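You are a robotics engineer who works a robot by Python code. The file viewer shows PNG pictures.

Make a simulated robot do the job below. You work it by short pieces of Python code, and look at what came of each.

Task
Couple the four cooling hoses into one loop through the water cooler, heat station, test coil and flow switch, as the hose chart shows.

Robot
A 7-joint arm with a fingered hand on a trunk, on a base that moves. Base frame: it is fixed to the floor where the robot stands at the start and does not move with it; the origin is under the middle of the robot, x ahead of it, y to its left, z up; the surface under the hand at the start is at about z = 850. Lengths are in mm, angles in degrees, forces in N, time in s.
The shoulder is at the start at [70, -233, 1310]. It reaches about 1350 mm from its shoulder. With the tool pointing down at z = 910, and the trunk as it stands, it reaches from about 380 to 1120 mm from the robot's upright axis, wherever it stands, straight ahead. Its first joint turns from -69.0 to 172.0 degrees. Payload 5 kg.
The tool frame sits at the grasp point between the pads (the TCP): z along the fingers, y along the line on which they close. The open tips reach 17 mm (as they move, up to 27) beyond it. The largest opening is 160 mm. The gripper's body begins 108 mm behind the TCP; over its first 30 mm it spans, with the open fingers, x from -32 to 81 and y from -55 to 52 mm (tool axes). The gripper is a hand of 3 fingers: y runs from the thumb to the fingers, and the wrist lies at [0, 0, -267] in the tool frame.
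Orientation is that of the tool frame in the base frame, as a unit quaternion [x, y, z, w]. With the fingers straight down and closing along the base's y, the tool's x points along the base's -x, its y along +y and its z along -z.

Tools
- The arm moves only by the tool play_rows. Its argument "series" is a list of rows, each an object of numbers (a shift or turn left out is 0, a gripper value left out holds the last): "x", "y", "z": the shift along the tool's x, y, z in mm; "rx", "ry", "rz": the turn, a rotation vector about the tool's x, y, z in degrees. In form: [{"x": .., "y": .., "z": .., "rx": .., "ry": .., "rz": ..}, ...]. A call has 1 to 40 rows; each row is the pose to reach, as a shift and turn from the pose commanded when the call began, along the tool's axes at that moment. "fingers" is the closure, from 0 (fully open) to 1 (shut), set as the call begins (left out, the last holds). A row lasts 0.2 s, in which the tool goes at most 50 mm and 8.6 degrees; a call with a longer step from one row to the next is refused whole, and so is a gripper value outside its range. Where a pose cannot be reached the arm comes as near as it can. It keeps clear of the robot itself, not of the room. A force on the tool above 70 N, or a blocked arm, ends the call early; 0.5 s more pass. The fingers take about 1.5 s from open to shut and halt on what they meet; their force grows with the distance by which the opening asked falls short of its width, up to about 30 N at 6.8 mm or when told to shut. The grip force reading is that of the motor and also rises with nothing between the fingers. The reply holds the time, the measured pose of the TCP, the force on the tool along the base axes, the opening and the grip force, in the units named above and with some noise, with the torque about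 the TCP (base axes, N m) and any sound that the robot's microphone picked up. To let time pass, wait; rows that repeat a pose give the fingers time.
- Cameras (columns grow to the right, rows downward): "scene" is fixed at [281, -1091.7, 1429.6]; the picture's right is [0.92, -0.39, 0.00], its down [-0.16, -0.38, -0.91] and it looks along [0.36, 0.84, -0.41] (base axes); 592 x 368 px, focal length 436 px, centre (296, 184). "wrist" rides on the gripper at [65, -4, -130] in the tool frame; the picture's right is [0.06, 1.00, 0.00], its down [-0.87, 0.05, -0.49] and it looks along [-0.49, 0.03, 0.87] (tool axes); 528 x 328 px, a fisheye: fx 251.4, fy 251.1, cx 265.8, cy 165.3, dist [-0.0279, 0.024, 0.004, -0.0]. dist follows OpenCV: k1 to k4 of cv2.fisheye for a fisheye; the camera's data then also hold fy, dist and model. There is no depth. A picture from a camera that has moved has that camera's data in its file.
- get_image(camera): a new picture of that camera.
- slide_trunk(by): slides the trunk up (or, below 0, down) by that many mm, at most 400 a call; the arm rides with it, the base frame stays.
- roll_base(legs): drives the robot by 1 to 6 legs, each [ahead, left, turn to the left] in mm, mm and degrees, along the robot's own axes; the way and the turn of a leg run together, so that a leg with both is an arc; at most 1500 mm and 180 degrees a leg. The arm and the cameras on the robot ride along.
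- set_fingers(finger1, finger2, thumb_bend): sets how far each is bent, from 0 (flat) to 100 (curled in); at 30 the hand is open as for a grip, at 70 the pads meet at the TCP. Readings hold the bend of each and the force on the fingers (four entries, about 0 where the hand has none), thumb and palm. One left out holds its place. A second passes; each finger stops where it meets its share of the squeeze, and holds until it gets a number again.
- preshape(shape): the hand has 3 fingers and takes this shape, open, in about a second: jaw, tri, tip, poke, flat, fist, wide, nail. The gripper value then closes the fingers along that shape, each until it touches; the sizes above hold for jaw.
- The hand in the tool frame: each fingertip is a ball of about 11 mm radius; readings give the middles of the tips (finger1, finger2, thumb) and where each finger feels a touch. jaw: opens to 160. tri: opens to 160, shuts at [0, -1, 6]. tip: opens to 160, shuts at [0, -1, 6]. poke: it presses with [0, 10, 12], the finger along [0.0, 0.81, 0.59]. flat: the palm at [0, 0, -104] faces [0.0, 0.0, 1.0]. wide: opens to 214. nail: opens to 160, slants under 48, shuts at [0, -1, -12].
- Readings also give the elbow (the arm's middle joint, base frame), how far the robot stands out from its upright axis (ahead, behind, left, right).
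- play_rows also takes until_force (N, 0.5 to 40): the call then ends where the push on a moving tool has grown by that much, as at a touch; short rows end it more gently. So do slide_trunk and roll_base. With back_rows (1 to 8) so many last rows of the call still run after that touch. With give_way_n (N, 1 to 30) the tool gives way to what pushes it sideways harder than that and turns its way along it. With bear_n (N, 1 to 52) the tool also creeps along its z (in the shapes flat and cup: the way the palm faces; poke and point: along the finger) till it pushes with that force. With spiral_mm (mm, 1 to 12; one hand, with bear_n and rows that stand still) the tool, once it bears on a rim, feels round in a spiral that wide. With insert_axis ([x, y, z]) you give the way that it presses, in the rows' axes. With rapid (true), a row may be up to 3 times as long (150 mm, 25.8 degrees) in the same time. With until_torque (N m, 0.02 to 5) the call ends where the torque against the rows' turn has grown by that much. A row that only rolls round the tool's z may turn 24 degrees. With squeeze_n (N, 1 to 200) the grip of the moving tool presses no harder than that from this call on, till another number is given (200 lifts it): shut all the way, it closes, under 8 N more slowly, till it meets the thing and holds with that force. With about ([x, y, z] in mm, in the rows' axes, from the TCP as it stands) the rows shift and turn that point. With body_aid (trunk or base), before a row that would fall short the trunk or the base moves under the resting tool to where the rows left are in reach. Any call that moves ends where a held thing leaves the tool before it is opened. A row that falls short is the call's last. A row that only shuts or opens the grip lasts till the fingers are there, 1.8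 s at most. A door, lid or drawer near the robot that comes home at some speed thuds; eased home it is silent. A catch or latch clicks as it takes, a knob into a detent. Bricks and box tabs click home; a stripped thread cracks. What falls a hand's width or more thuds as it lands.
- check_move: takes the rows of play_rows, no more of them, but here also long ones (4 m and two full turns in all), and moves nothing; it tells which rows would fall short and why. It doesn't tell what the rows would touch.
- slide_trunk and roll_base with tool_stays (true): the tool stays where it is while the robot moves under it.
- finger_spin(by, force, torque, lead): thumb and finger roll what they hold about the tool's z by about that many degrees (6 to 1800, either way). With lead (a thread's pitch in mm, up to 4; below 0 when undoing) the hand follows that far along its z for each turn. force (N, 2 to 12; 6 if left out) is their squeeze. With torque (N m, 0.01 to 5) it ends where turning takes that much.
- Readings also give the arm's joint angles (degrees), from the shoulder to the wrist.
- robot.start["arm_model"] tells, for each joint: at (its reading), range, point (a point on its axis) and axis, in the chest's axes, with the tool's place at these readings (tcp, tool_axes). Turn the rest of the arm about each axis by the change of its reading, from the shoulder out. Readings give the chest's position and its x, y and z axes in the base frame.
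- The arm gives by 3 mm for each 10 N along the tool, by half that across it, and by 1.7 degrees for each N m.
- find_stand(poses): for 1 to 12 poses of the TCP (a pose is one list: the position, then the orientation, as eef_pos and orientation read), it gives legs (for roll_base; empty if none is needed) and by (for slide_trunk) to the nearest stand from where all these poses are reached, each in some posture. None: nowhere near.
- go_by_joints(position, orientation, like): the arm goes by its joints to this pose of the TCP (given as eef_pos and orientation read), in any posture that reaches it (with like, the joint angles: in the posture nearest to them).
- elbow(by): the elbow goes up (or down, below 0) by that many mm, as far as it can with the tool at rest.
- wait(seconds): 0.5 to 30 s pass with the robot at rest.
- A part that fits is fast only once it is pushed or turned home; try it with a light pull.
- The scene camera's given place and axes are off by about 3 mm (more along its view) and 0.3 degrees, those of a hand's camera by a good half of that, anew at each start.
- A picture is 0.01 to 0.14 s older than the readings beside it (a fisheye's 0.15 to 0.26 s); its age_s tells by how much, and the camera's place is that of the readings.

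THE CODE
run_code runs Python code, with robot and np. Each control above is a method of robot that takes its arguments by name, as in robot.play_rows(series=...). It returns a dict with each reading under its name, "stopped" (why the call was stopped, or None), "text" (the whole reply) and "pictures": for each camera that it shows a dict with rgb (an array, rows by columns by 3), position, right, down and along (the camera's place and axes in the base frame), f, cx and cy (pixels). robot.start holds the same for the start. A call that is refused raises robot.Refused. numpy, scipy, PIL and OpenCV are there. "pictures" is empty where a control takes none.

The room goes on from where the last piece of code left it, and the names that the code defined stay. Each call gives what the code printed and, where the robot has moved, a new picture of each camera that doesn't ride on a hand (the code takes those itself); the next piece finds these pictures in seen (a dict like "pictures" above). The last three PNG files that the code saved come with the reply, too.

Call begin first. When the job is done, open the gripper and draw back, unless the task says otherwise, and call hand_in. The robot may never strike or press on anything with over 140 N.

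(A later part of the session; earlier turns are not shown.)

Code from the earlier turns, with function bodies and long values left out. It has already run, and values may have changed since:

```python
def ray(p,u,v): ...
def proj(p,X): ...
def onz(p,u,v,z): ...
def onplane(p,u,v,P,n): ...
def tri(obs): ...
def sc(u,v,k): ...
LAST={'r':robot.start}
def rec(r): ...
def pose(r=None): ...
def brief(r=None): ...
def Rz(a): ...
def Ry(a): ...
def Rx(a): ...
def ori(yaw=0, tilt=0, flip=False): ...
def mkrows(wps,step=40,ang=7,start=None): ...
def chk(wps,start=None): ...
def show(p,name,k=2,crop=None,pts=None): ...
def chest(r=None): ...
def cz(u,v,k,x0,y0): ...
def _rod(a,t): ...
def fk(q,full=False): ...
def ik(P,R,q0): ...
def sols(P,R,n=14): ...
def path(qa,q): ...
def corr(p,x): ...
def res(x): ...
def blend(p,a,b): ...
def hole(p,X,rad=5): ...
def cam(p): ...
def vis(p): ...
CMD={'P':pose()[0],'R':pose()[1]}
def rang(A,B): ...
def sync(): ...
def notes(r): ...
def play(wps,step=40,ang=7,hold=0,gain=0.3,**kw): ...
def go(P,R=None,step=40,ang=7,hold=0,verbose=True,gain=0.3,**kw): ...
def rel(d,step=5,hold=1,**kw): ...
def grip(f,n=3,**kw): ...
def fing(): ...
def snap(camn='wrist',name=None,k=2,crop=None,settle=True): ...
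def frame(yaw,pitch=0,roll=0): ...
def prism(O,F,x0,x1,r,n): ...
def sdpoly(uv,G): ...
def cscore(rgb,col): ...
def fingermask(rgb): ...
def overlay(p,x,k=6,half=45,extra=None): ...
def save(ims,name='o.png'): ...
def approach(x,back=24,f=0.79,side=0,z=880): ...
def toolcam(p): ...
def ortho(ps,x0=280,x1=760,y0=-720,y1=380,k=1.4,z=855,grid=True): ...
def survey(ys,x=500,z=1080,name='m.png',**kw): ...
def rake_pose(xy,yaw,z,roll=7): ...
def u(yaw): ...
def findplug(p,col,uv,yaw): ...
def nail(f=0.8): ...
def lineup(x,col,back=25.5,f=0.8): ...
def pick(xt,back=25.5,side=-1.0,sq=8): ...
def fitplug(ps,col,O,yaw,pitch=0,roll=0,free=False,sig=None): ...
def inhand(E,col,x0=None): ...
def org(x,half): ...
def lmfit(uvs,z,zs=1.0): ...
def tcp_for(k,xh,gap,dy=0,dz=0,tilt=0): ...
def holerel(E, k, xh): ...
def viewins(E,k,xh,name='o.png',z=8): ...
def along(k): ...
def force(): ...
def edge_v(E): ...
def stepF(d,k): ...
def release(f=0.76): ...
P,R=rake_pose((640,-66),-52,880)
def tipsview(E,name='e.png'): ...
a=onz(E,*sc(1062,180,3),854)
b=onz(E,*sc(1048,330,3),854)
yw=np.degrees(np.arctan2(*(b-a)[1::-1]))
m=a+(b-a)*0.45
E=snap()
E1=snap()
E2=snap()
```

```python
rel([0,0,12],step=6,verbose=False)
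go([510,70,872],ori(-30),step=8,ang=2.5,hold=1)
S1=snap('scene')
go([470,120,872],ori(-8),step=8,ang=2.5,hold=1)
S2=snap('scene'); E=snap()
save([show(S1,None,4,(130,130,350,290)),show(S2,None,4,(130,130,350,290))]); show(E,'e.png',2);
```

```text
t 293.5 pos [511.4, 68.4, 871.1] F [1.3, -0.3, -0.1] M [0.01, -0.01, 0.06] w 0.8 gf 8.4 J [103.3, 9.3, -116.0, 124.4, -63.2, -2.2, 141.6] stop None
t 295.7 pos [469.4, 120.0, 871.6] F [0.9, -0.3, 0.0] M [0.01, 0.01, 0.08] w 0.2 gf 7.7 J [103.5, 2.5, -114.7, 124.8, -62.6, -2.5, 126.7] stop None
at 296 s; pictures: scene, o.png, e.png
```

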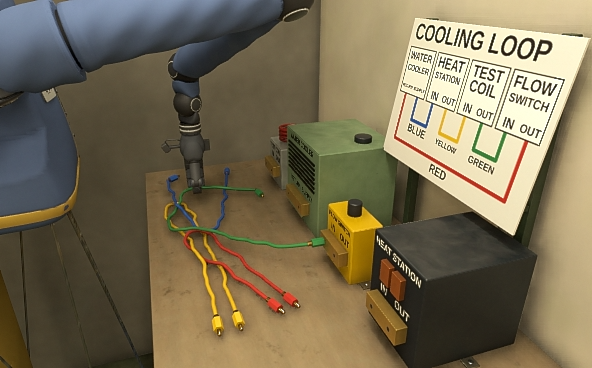

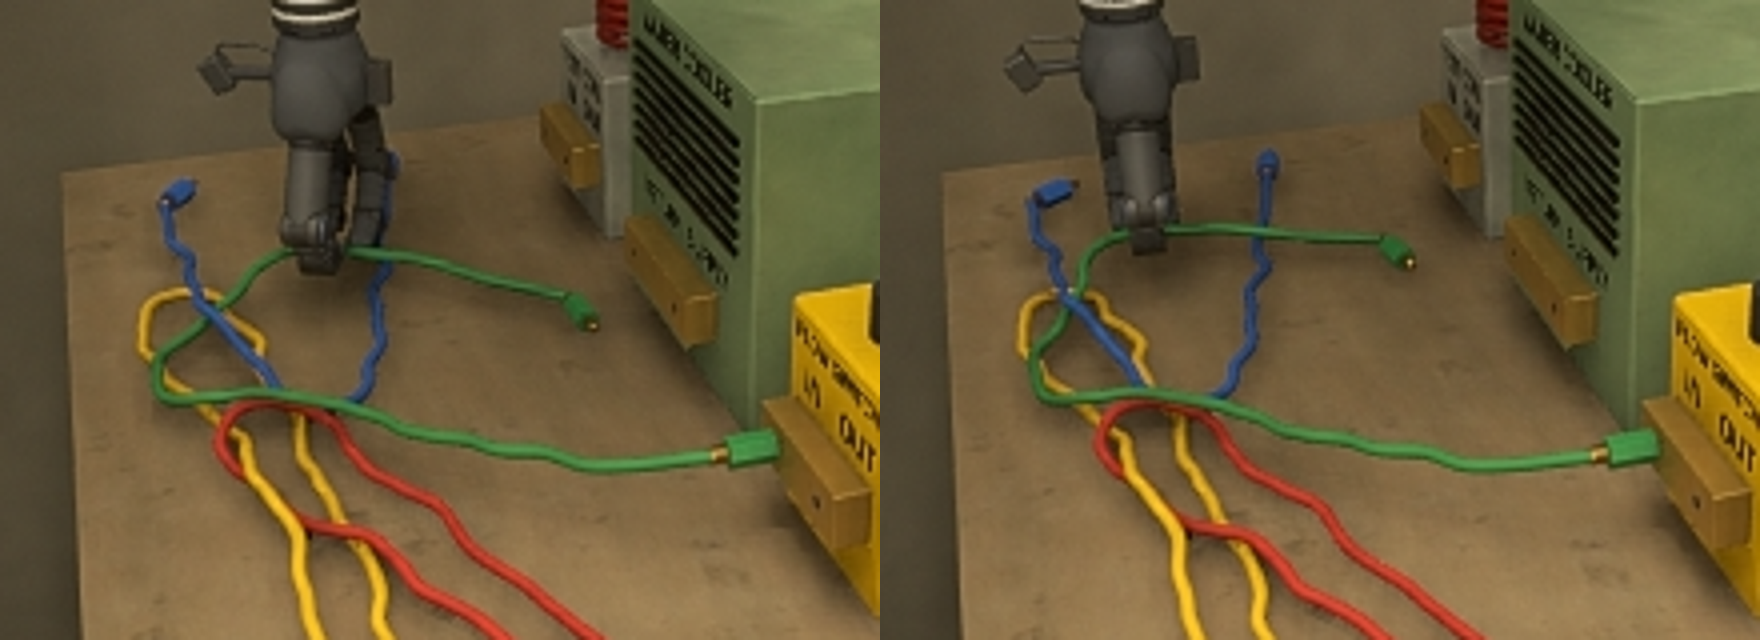

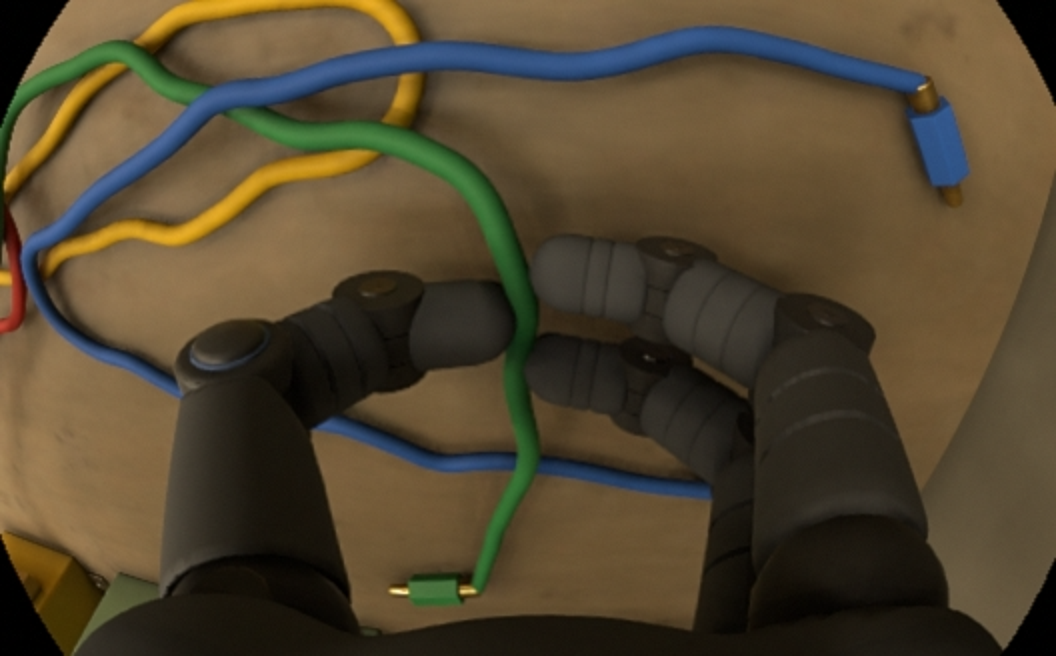

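```python
rel([-40,-6,0],step=6); E1=snap()
rel([0,0,-14],step=4,verbose=False)
grip(0.8,6,squeeze_n=200); rel([0,0,60],step=12)
go([560,90,960],ori(-10),hold=1)
E=snap(); show(E,'e.png',3);
```

```text
t 297.9 pos [429.3, 113.7, 872.2] F [1.1, -1.0, -0.3] M [-0.03, 0.04, 0.07] w 0.2 gf 7.8 J [103.4, 1.1, -114.4, 128.9, -62.9, -4.5, 131.9] stop None
t 303.6 pos [429.8, 113.5, 917.6] F [0.3, -0.9, -1.1] M [0.02, -0.03, 0.08] w 1.2 gf 1.1 J [107.0, 2.4, -110.9, 130.6, -63.9, -0.1, 133.2] stop None
t 305.1 pos [558.4, 91.5, 961.8] F [-0.4, -0.9, -0.8] M [0.01, -0.01, 0.07] w 0.2 gf 1.0 J [111.0, 9.9, -112.0, 120.4, -64.2, 8.7, 118.5] stop None
at 306 s; pictures: scene, e.png
```

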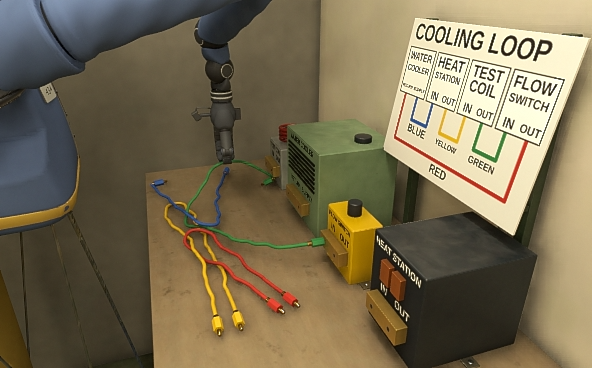

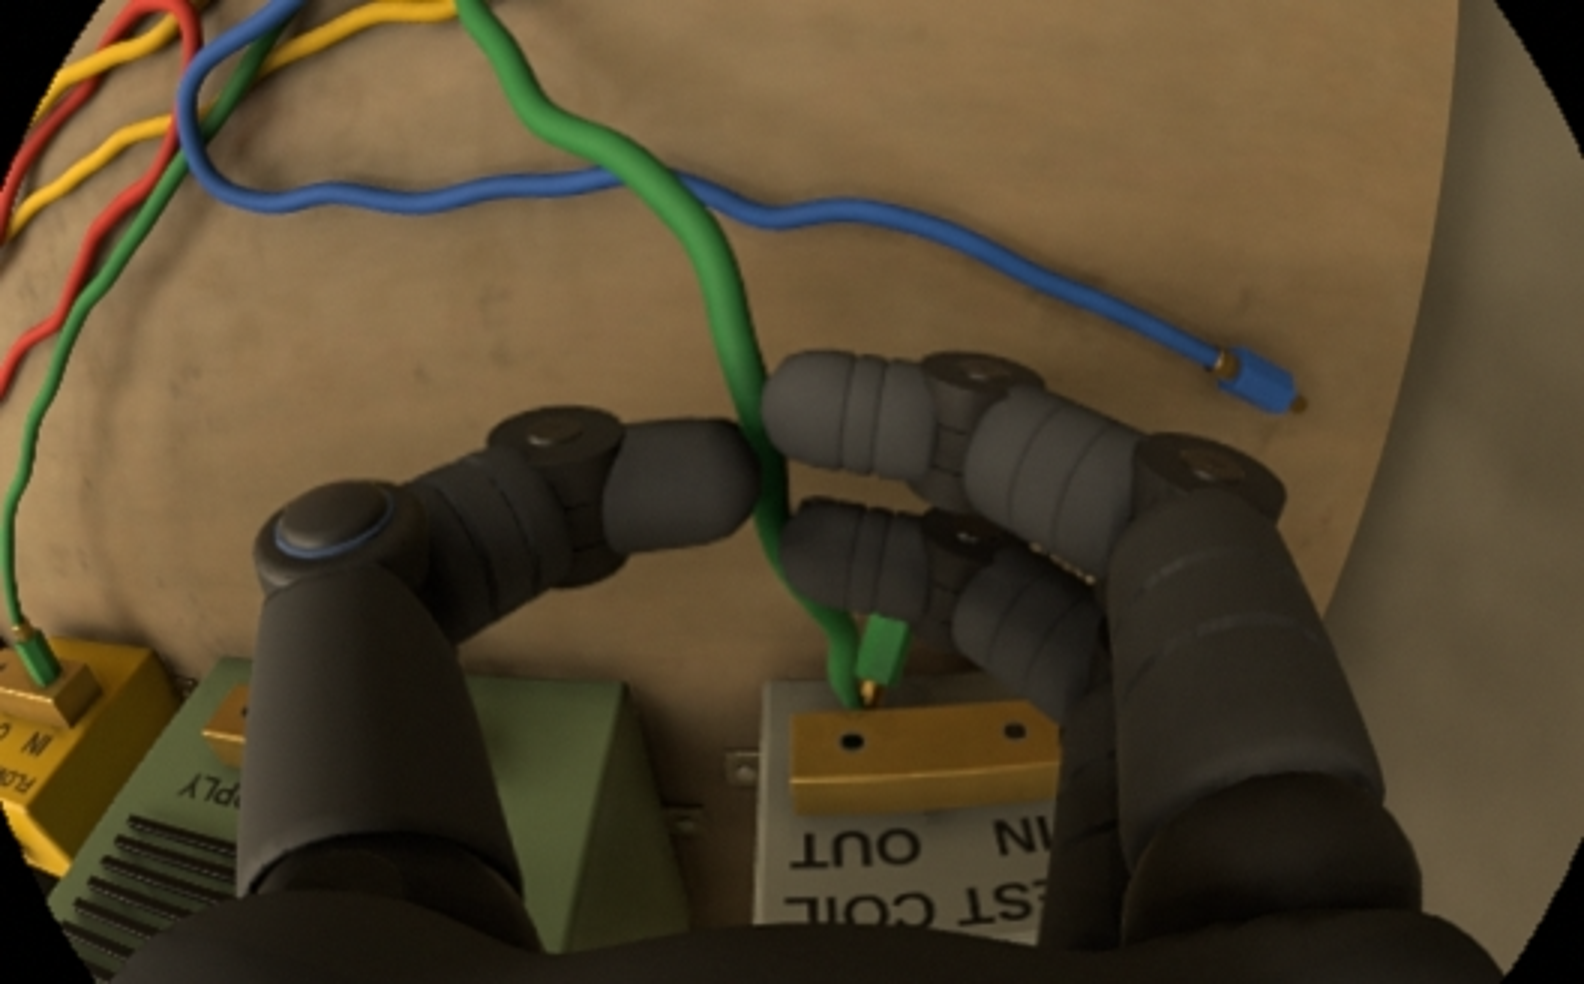

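```python
print(LAST['r']['text'])
go([510,90,925],ori(-10),step=8)
go([440,95,880],ori(-10),step=8,hold=1)
S1=snap('scene'); E=snap()
save([show(S1,None,4,(130,130,350,294)),show(E,None,2)])
```

```text
clock: 305.6
eef_pos: [558.8, 91.2, 961.7]
orientation: [0.087, 0.996, 0.002, 0.001]
ft_force: [-0.3, 0.8, -1.2]
mean force: [0.07, -0.48, -0.52]
moment: [0.0, 0.01, 0.04]
gripper_width: 0.2
gripper_force: 1.3
shape: nail
bend: [77.0, 75.0, 58.0]
finger forces: [0.0, 0.0, 0.0, 0.1, 0.0, 0.1]
fingertips: [[15.3, 2.8, -12.0], [-15.1, 7.6, -11.3], [0.2, -18.5, -11.9]]
joint angles: [111.0, 9.9, -112.0, 120.4, -64.2, 8.6, 118.5]
elbow: [599.8, -296.6, 1500.6]
trunk travel left (down, up): [-703.0, 237.0]
robot x, y, heading: [1.8, -3.3, 0.0]
stands out: [689.0, 280.0, 280.0, 390.0]
chest position: [4.8, -2.4, 1312.9]
chest axes: [[1.0, 0.0, -0.0046], [0.0001, 1.0, 0.0018], [0.0046, -0.0018, 1.0]]
t 307.8 pos [508.9, 89.5, 926.0] F [0.6, 0.0, -0.7] M [0.02, -0.02, 0.01] w 0.2 gf 1.1 J [108.3, 8.1, -113.0, 125.1, -63.4, 3.3, 124.1] stop None
t 310.5 pos [439.5, 93.3, 876.7] F [2.1, -0.1, -0.5] M [0.01, 0.04, 0.06] w 0.2 gf 0.9 J [104.0, 3.6, -114.5, 129.9, -63.1, -4.1, 132.3] stop None
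at 311 s; pictures: scene, o.png
```

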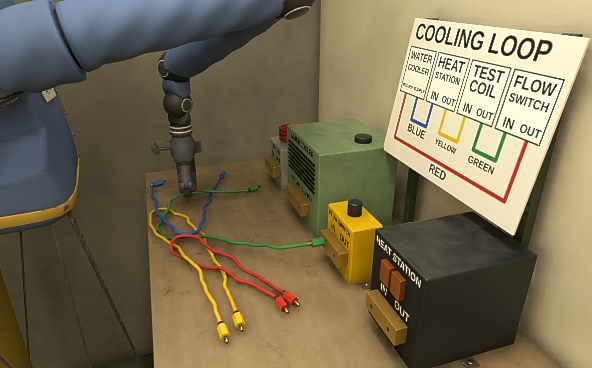

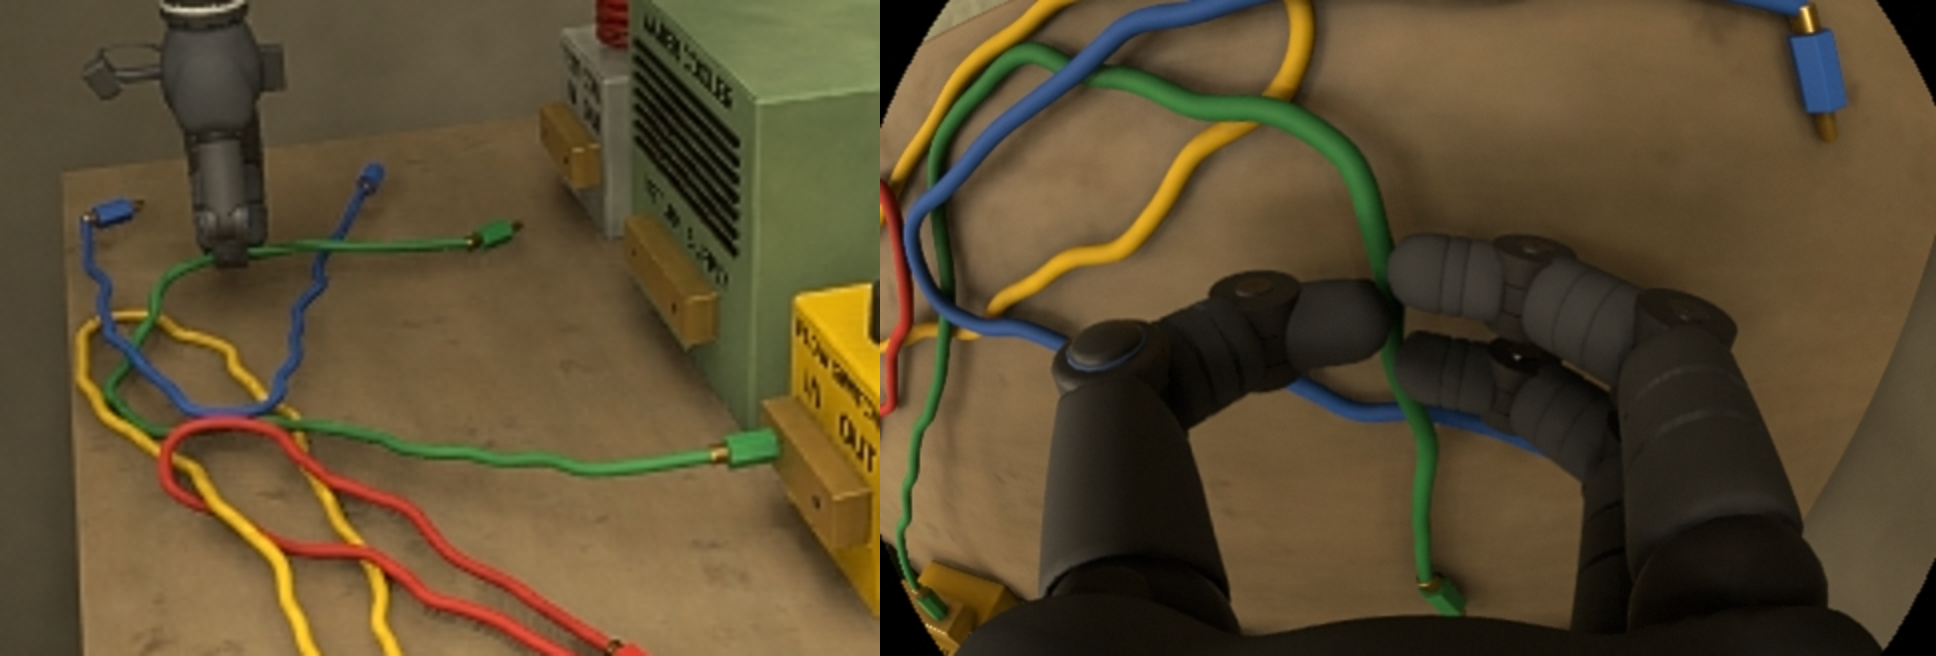

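```python
rel([0,0,-14],step=4,verbose=False)
r=grip(0.7,8); print(r['text'])
```

```text
clock: 314.6
eef_pos: [440.6, 94.6, 865.2]
orientation: [0.087, 0.996, 0.002, 0.001]
ft_force: [-0.4, 0.1, 0.4]
mean force: [0.34, 0.05, 0.05]
moment: [-0.01, 0.0, 0.0]
gripper_width: 48.6
gripper_force: 0.2
shape: nail
bend: [62.0, 62.0, 47.0]
finger forces: [0.1, 0.0, 0.0, 0.0, 0.0, 0.1]
fingertips: [[15.4, 35.7, -10.6], [-14.9, 33.7, -10.9], [-0.3, -36.3, -11.8]]
joint angles: [102.8, 3.5, -115.4, 129.3, -63.0, -5.2, 131.7]
elbow: [622.4, -233.3, 1425.1]
joints allow a turn about the tool's z of: [40.0, -310.0]
trunk travel left (down, up): [-703.0, 237.0]
robot x, y, heading: [1.8, -3.3, 0.0]
stands out: [719.0, 280.0, 280.0, 336.0]
chest position: [5.5, -1.4, 1314.4]
chest axes: [[1.0, 0.0, -0.0043], [0.0, 1.0, 0.0015], [0.0043, -0.0015, 1.0]]
at 315 s; pictures: scene
```

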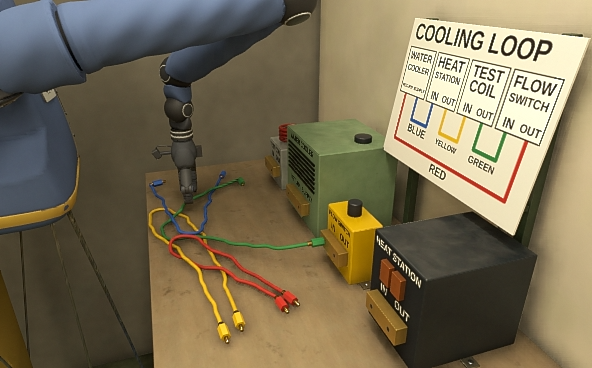

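```python
rel([0,0,60],step=10); fing()
rec(robot.preshape(shape='jaw'))
SV=survey([200,20],x=500,z=1050,y0=-300,k=2)
```

```text
t 316.4 pos [440.1, 94.7, 924.1] F [0.4, -0.5, 0.2] M [0.05, 0.0, 0.0] w 48.6 gf 0.0 J [107.7, 4.8, -110.9, 131.4, -64.2, 0.7, 133.6] stop None
w 48.6 gf 0.0 tips [[15.4, 35.7, -10.6], [-14.9, 33.7, -10.9], [-0.3, -36.3, -11.8]] ff [0.0, 0.0, 0.1, 0.1, 0.0, 0.0] touch None F [0.4, -0.5, 0.2]
at 322 s; pictures: scene, m.png
```

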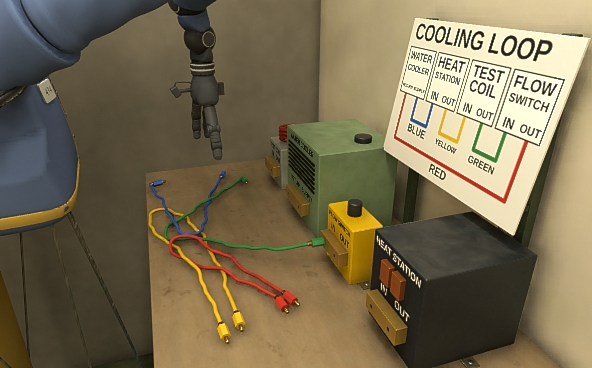

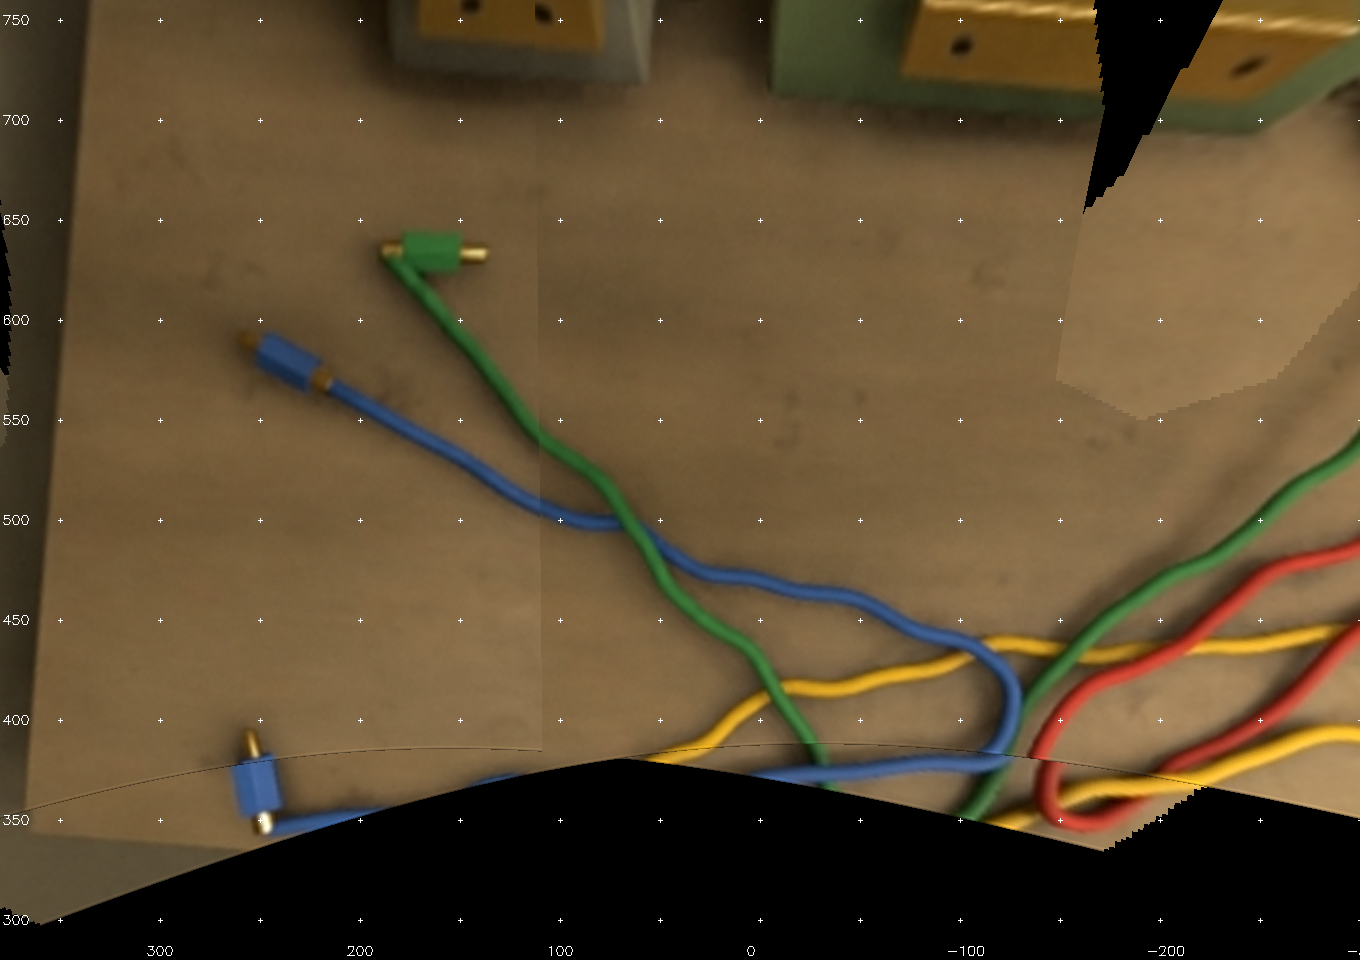

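```python
def thumb_pose(xy,yaw,z,roll=7):
    R=ori(yaw)@Rx(roll)
    if (R@np.array([0,1,0]))[2]<0: R=ori(yaw)@Rx(-roll)
    return np.array([xy[0],xy[1],z+12])-R@np.array([0,-92,5]),R
P,R=thumb_pose((613,134),90,880)
print(P,chk([(P+[0,0,100],R),(P,R),(P+[0,0,-30],R),(P+[70,50,-30],R)]))
go(P+[0,0,100],R); go(P,R,hold=2)
E=snap(); tipsview(E)
```

```text
[522.3  134.   908.17] every row is in reach
fingertips at the last pose, as now bent (base frame): [[503.0, 168.0, 883.0], [504.0, 198.0, 883.0], [685.0, 182.0, 861.0]]
t 325.0 pos [523.2, 134.1, 1007.3] F [-0.2, 0.4, -0.1] M [0.0, -0.03, -0.03] w 159.8 gf 0.0 J [116.3, 6.2, -111.2, 118.0, -59.4, 21.3, 21.4] stop None
t 326.2 pos [523.4, 135.3, 909.3] F [0.4, 0.1, 0.0] M [0.05, -0.01, 0.0] w 159.8 gf 0.1 J [108.7, 3.4, -116.5, 116.1, -57.3, 12.6, 20.3] stop None
[[431.84 119.23 913.37]
 [432.45 148.53 913.28]
 [613.03 134.75 892.32]]
at 327 s; pictures: scene, e.png
```

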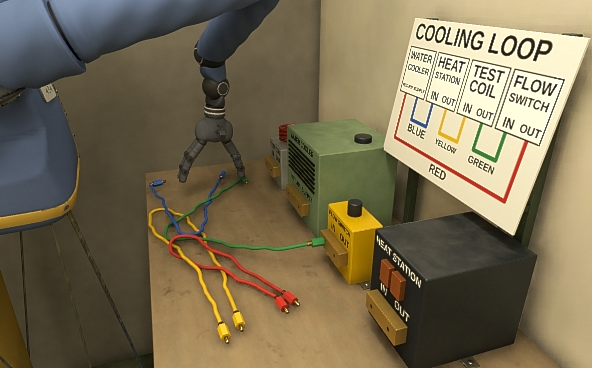

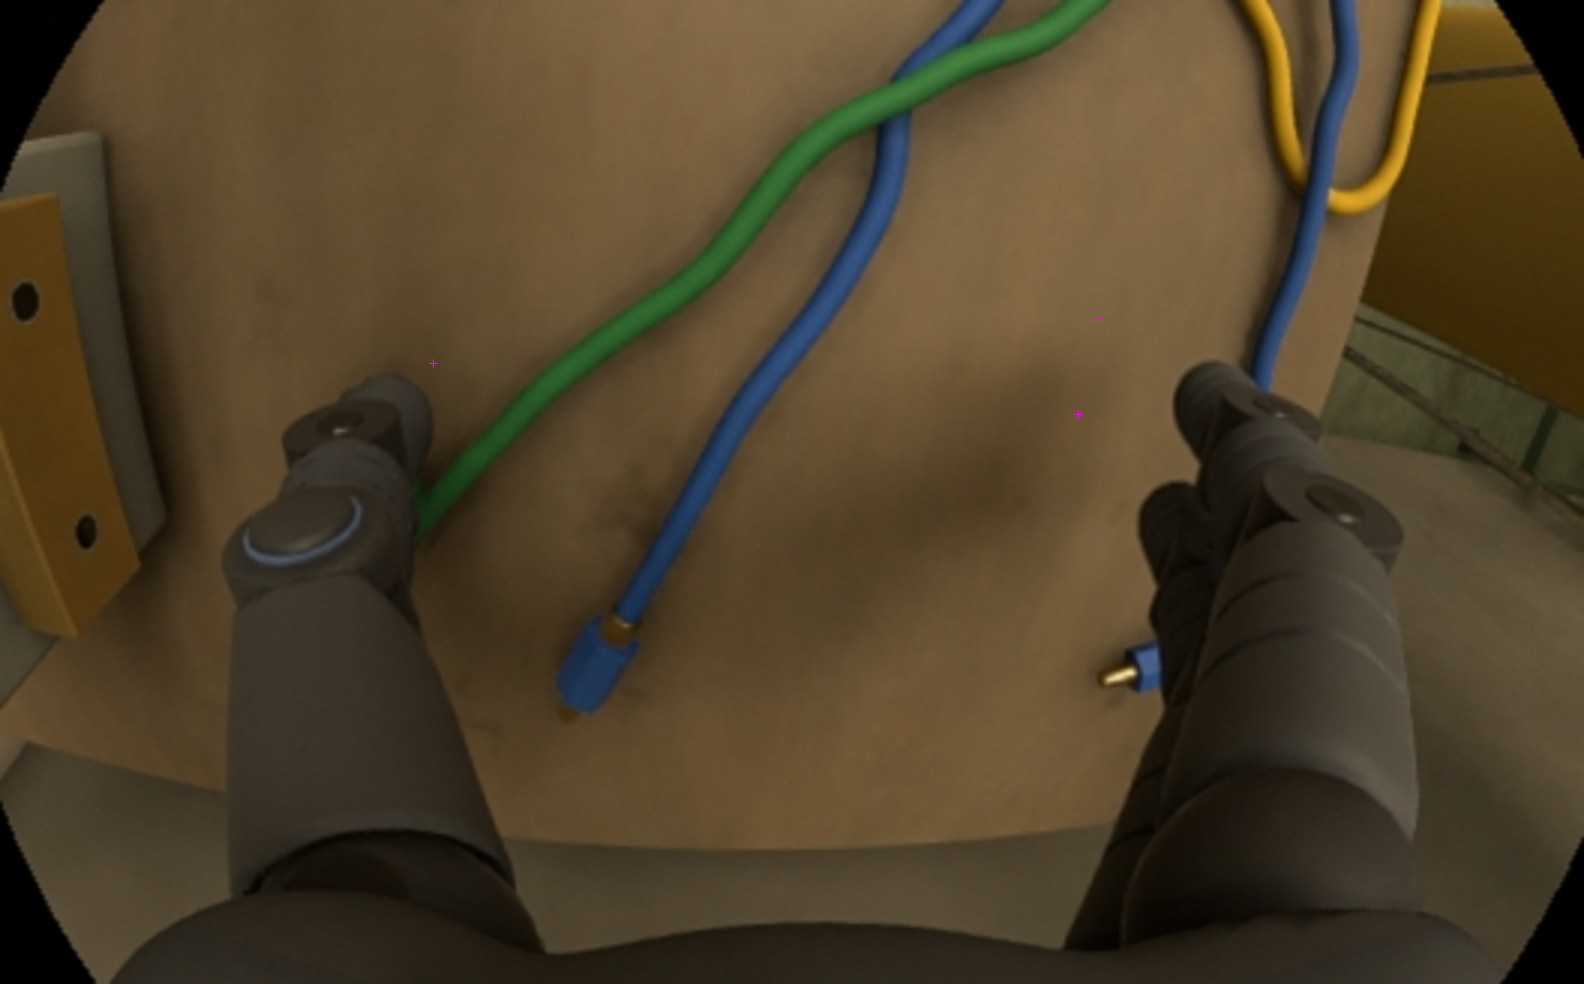

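```python
rel([0,0,-15],step=8,verbose=False)
r=rel([0,0,-20],step=1.5,hold=0,until_force=2); fing()
rel([0,0,1.5],step=2,hold=0,verbose=False)
P0=CMD['P'].copy(); R=CMD['R']
play([(P0+[x-613,y-134,0],R) for x,y in [(630,142),(648,147),(664,158),(673,174),(673,188)]],step=4,hold=1,gain=0); brief()
rel([3,-5,50],step=10)
go([580,150,960],ori(25),hold=1)
E=snap(); show(E,'e.png',2);
```

```text
NOTE ["stopped in row 14: the force on the tool changed by as much as was asked; the commanded pose now lies on the row's line, as far along as the tool got"]
t 330.9 pos [522.7, 133.2, 876.0] F [0.5, 0.6, 1.0] M [0.02, -0.16, -0.01] w 160.0 gf 0.1 J [106.7, 2.8, -118.4, 115.4, -56.4, 10.0, 19.7] stop stopped in row 14: the force on the tool changed by as much as was asked; the commanded pose now lies on the row's line, as far along as the tool got
w 160.0 gf 0.1 tips [[15.2, 90.7, 6.2], [-14.1, 90.1, 6.2], [-0.4, -91.7, 5.1]] ff [0.0, 0.0, 0.0, 0.1, 1.7, 0.1] touch [None, None, [-0.4, -94.5, 14.5]] F [0.5, 0.6, 1.0]
t 336.8 pos [584.3, 187.7, 875.8] F [0.6, 0.7, 0.6] M [0.0, -0.06, 0.02] w 159.9 gf 0.2 J [106.0, -1.6, -118.3, 103.9, -57.1, 15.3, 14.3] stop None
t 338.4 pos [586.9, 183.8, 926.7] F [-0.2, 0.8, -0.2] M [0.01, 0.0, 0.0] w 159.9 gf 0.2 J [109.6, -0.1, -116.1, 105.3, -58.4, 18.7, 14.6] stop None
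t 341.0 pos [582.1, 151.2, 960.2] F [0.4, 0.4, 0.3] M [-0.05, -0.01, 0.0] w 159.9 gf 0.0 J [108.1, 5.1, -108.9, 112.4, -67.2, 10.2, 81.4] stop None
at 342 s; pictures: scene, e.png
```

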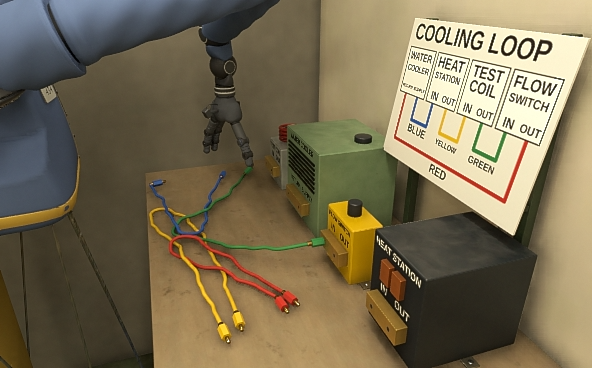

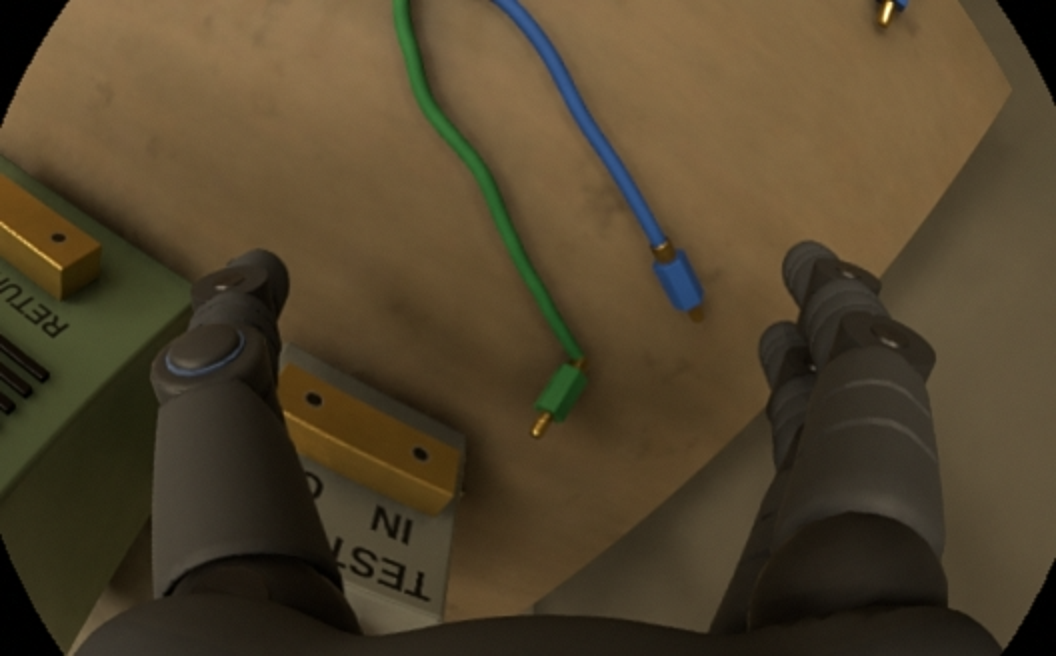

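```python
def grip(f,n=3,**kw):
    r=rec(robot.play_rows(series=[{}]*n,fingers=f,**kw))
    if notes(r): print('  NOTE',notes(r))
    return r
def openf(f):
    want=160*(1-f)
    for i in range(4):
        r=grip(f if i==0 else f-0.03*i,6)
        if r['gripper_width']>want-5: return True
        print('  not open yet',r['gripper_width'])
    raise RuntimeError('fingers did not open')
def nail(f=0.8):
    if LAST['r']['shape']!='nail': rec(robot.preshape(shape='nail'))
    grip(f,3)
xg=findplug(E,'g',(549/2,413/2),-3);print(xg)
xt=lineup(xg,'g',back=25)
```

```text
[681.35 218.65 858.     4.32   0.     0.63]
t 348.1 pos [655.5, 218.0, 889.8] F [-0.5, -1.1, 0.8] M [0.0, 0.01, -0.01] w 32.1 gf 0.0 J [101.3, -1.8, -111.5, 95.7, -67.1, 9.0, 93.0] stop None
[679.69 210.33 858.   -11.93   0.01   0.13]
t 349.9 pos [654.7, 214.6, 870.6] F [-0.3, 0.2, -0.3] M [0.01, 0.0, 0.02] w 32.1 gf 0.0 J [98.6, -1.4, -110.7, 95.2, -68.4, 6.5, 108.3] stop None
rel [ 26.61  -2.71 -13.04  -4.3    0.01  -0.4 ]
at 350 s; pictures: scene, o.png
```

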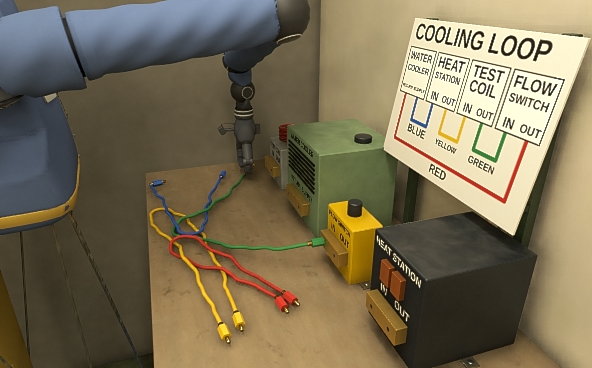

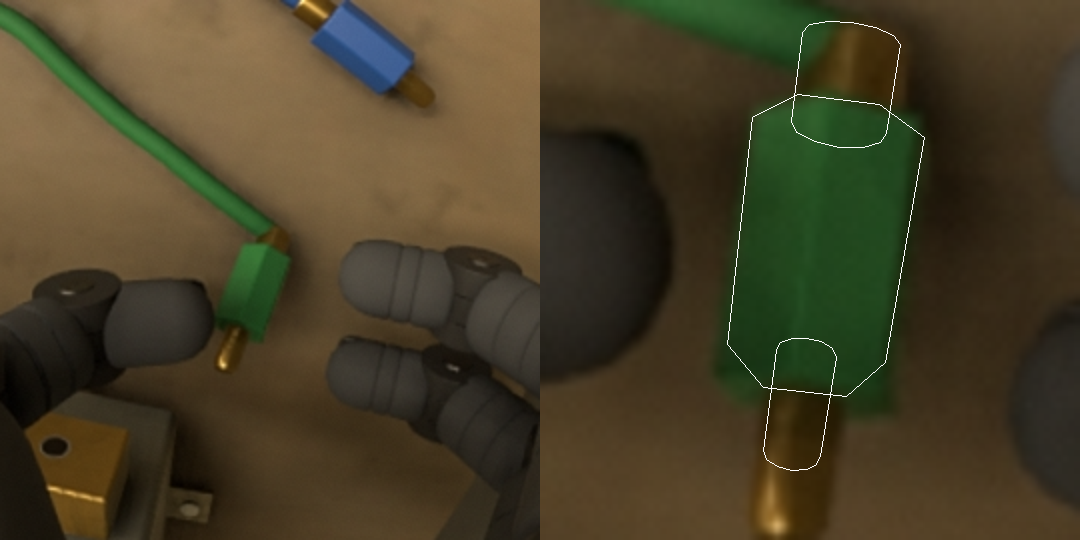

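```python
V=[snap()]
rel([0,0,50],step=15,verbose=False); openf(0.3)
go([630,205,925],ori(60),hold=1); V.append(snap())
go([625,235,925],ori(-45),hold=1); V.append(snap())
x=fitplug(V,'g',[675,211,875],-15,35,30,sig=[20,20,20,20,30,30]);print(x)
save([overlay(v,x,6,45) for v in V])
```

```text
t 357.4 pos [632.1, 205.2, 924.2] F [1.1, -0.3, 0.1] M [0.02, -0.02, 0.01] w 110.7 gf 0.1 J [108.8, -2.2, -115.5, 101.6, -61.0, 13.2, 42.8] stop None
t 361.5 pos [627.3, 235.0, 925.0] F [-0.7, 0.3, -0.1] M [0.02, 0.02, -0.01] w 110.7 gf 0.0 J [101.5, -2.5, -106.6, 98.0, -71.7, 8.7, 145.5] stop None
[669.65 208.66 881.6  -18.24  38.21  24.84]
at 362 s; pictures: scene, o.png
```

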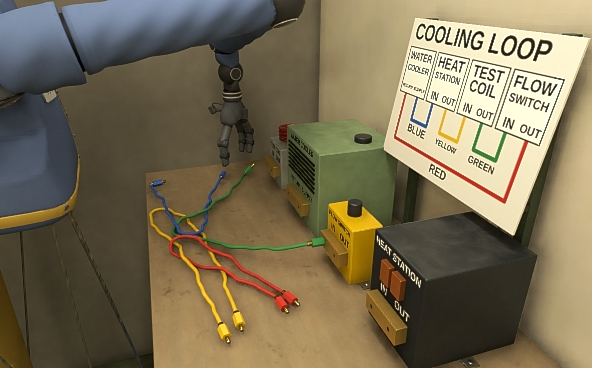

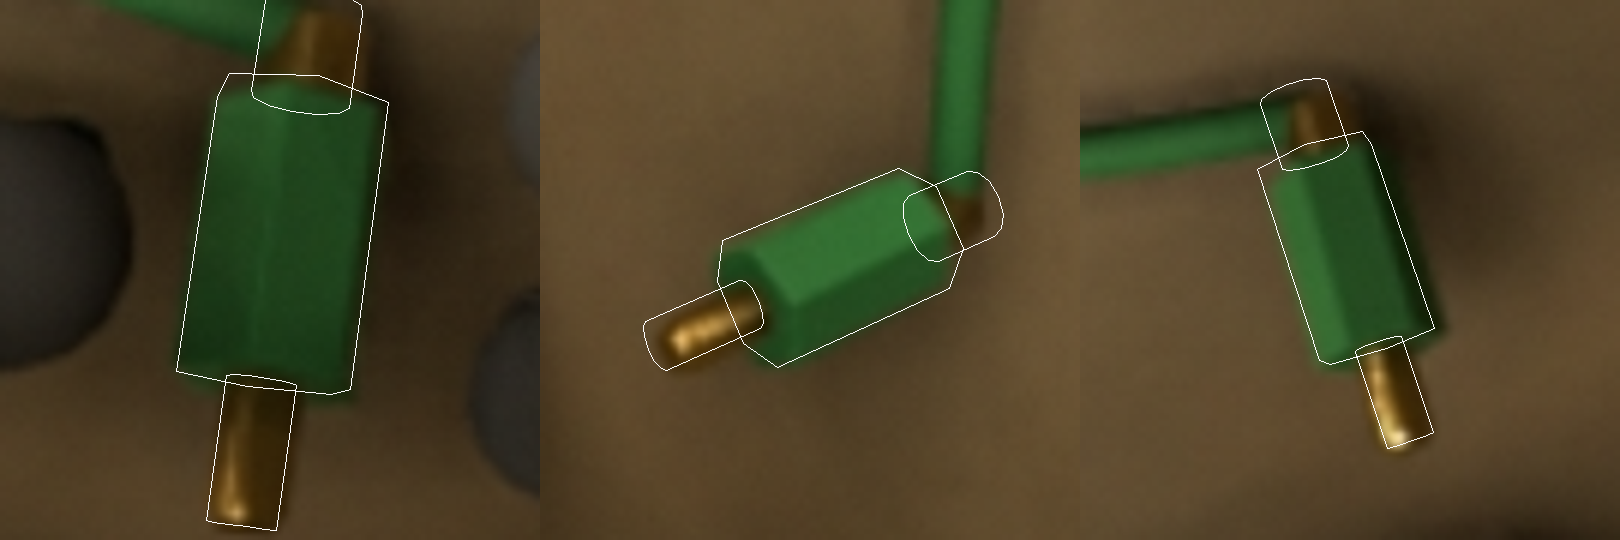

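```python
openf(0.0) if False else rec(robot.preshape(shape='jaw'))
rel([-30,0,40],step=15,verbose=False)
P,R=thumb_pose((668,209),70,905)
go(P+[0,0,30],R); go(P,R,hold=1)
r=rel([2,0,-42],step=2,hold=0,until_force=2); fing(); print(CMD['P'][2]-P[2]+905)
rel([0,0,45],step=6)
V=[snap()]
go([620,205,940],ori(0),hold=1); V.append(snap())
show(V[1],'e.png',2);
```

```text
t 368.0 pos [582.3, 238.9, 963.3] F [0.4, 0.4, 0.1] M [0.0, 0.0, 0.05] w 160.0 gf 0.1 J [115.4, -4.8, -117.6, 103.2, -51.2, 23.6, 38.8] stop None
t 368.9 pos [583.4, 238.5, 933.7] F [-0.3, 0.3, 0.0] M [0.04, 0.01, 0.01] w 160.0 gf 0.1 J [113.0, -5.3, -118.8, 102.6, -50.9, 21.4, 38.4] stop None
t 373.8 pos [583.8, 239.9, 890.4] F [0.0, -0.1, 0.2] M [0.0, -0.01, -0.01] w 160.0 gf 0.0 J [110.5, -6.6, -121.3, 101.5, -49.1, 19.1, 38.0] stop None
w 160.0 gf 0.0 tips [[15.4, 90.4, 5.9], [-15.3, 90.2, 7.0], [-0.2, -91.6, 5.0]] ff [0.0, 0.1, 0.0, 0.1, 0.0, 0.0] touch None F [0.0, -0.1, 0.2]
863.157586894556
t 375.8 pos [583.2, 240.2, 937.5] F [0.5, -0.9, 0.5] M [0.01, 0.0, 0.0] w 160.0 gf 0.2 J [113.4, -5.5, -119.0, 102.5, -50.4, 21.8, 38.5] stop None
t 378.8 pos [620.5, 206.1, 940.1] F [-0.2, -0.2, 0.6] M [-0.01, -0.01, -0.01] w 160.0 gf 0.0 J [109.3, -1.5, -113.3, 103.1, -62.7, 13.4, 103.7] stop None
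at 379 s; pictures: scene, e.png
```

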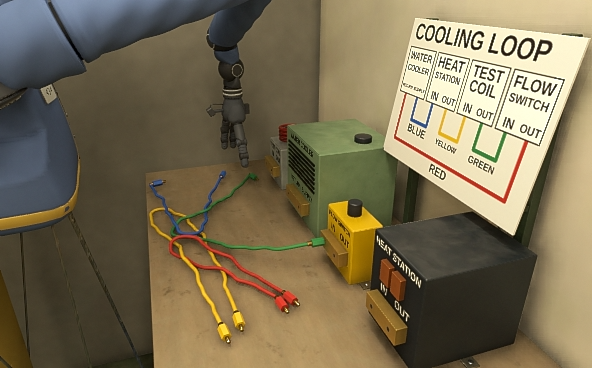

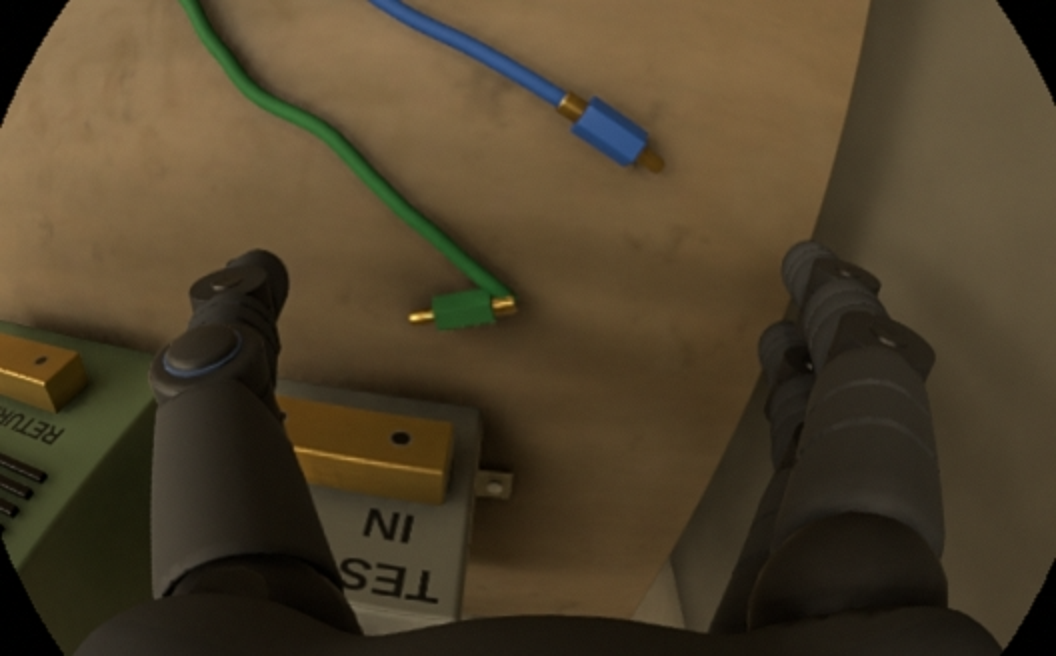

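```python
x=findplug(V[1],'g',(433/2,313/2),-85);print(x)
x=fitplug(V,'g',x[:3],x[3],sig=[20,20,20,20,30,30]);print(x)
J=x[:3]-38*frame(*x[3:])[:,0];print(J, onz(V[1],*sc(400,208,2),854),onz(V[1],*sc(500,291,2),854))
save([overlay(v,x,6,45) for v in V])
```

```text
[671.17 169.32 858.   -41.8    0.    -0.2 ]
[666.91 170.3  864.54 -41.44  -6.52  -4.72]
[638.61 195.28 868.85] [618.43 145.78 854.  ] [657.65 193.3  854.  ]
at 379 s; pictures: o.png
```

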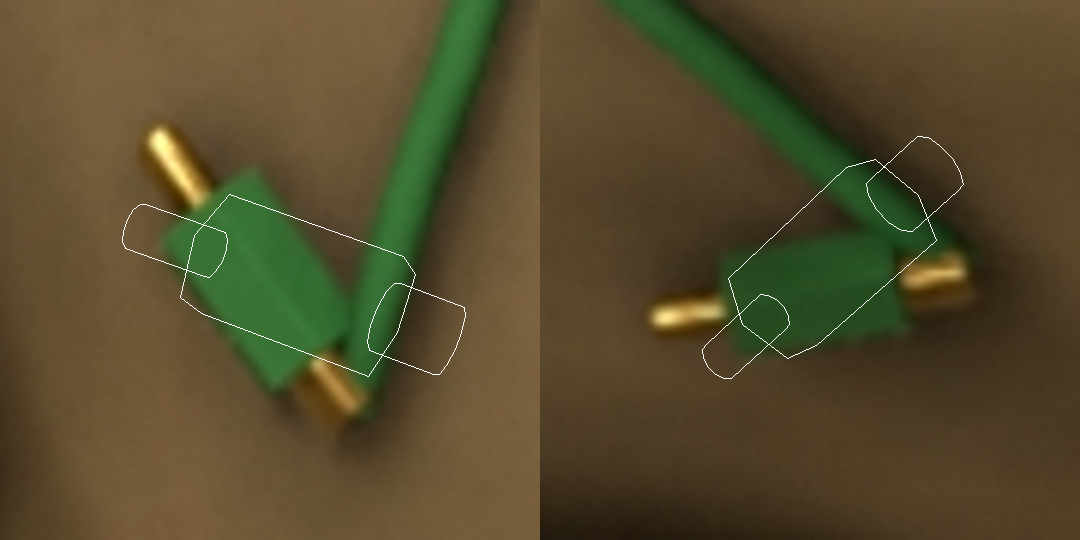

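```python
def org2(p,x,half):
    c=proj(p,x[:3]-frame(*x[3:])[:,0]*10)[0]; return max(int(c[0]-half),0),max(int(c[1]-half),0)
o0=org2(V[0],x,45);o1=org2(V[1],x,45)
tipP=tri([(V[0],*cz(153,130,6,*o0)),(V[1],*cz(650-540,320,6,*o1))]);jP=tri([(V[0],*cz(352,412,6,*o0)),(V[1],*cz(968-540,278,6,*o1))]);print(tipP,jP)
save([show(v,None,2) for v in V])
```

```text
(array([668.04, 150.57, 866.47]), [0.6, 0.6]) (array([657.25, 200.  , 866.5 ]), [1.0, 1.0])
at 379 s; pictures: none, as the robot has not moved
```

```python
print(chk([([610,150,900],ori(0,35))]))
go([610,165,905],ori(0,30),hold=1); V.append(snap())
c=proj(V[2],[660,180,860])[0]
show(V[2],'low.png',6,(c[0]-110,c[1]-80,c[0]+110,c[1]+60),proj(V[2],[tipP[0],jP[0],[668,150.5,849.5],[657,200,849.5]]));
```

```text
every row is in reach
fingertips at the last pose, as now bent (base frame): [[600.0, 240.0, 886.0], [626.0, 239.0, 903.0], [611.0, 57.0, 896.0]]
t 380.9 pos [609.6, 165.3, 905.2] F [0.0, 0.6, 0.1] M [-0.02, -0.01, 0.0] w 160.0 gf 0.0 J [111.6, -8.8, -121.0, 119.8, -67.5, -22.1, 126.5] stop None
at 381 s; pictures: scene, low.png
```

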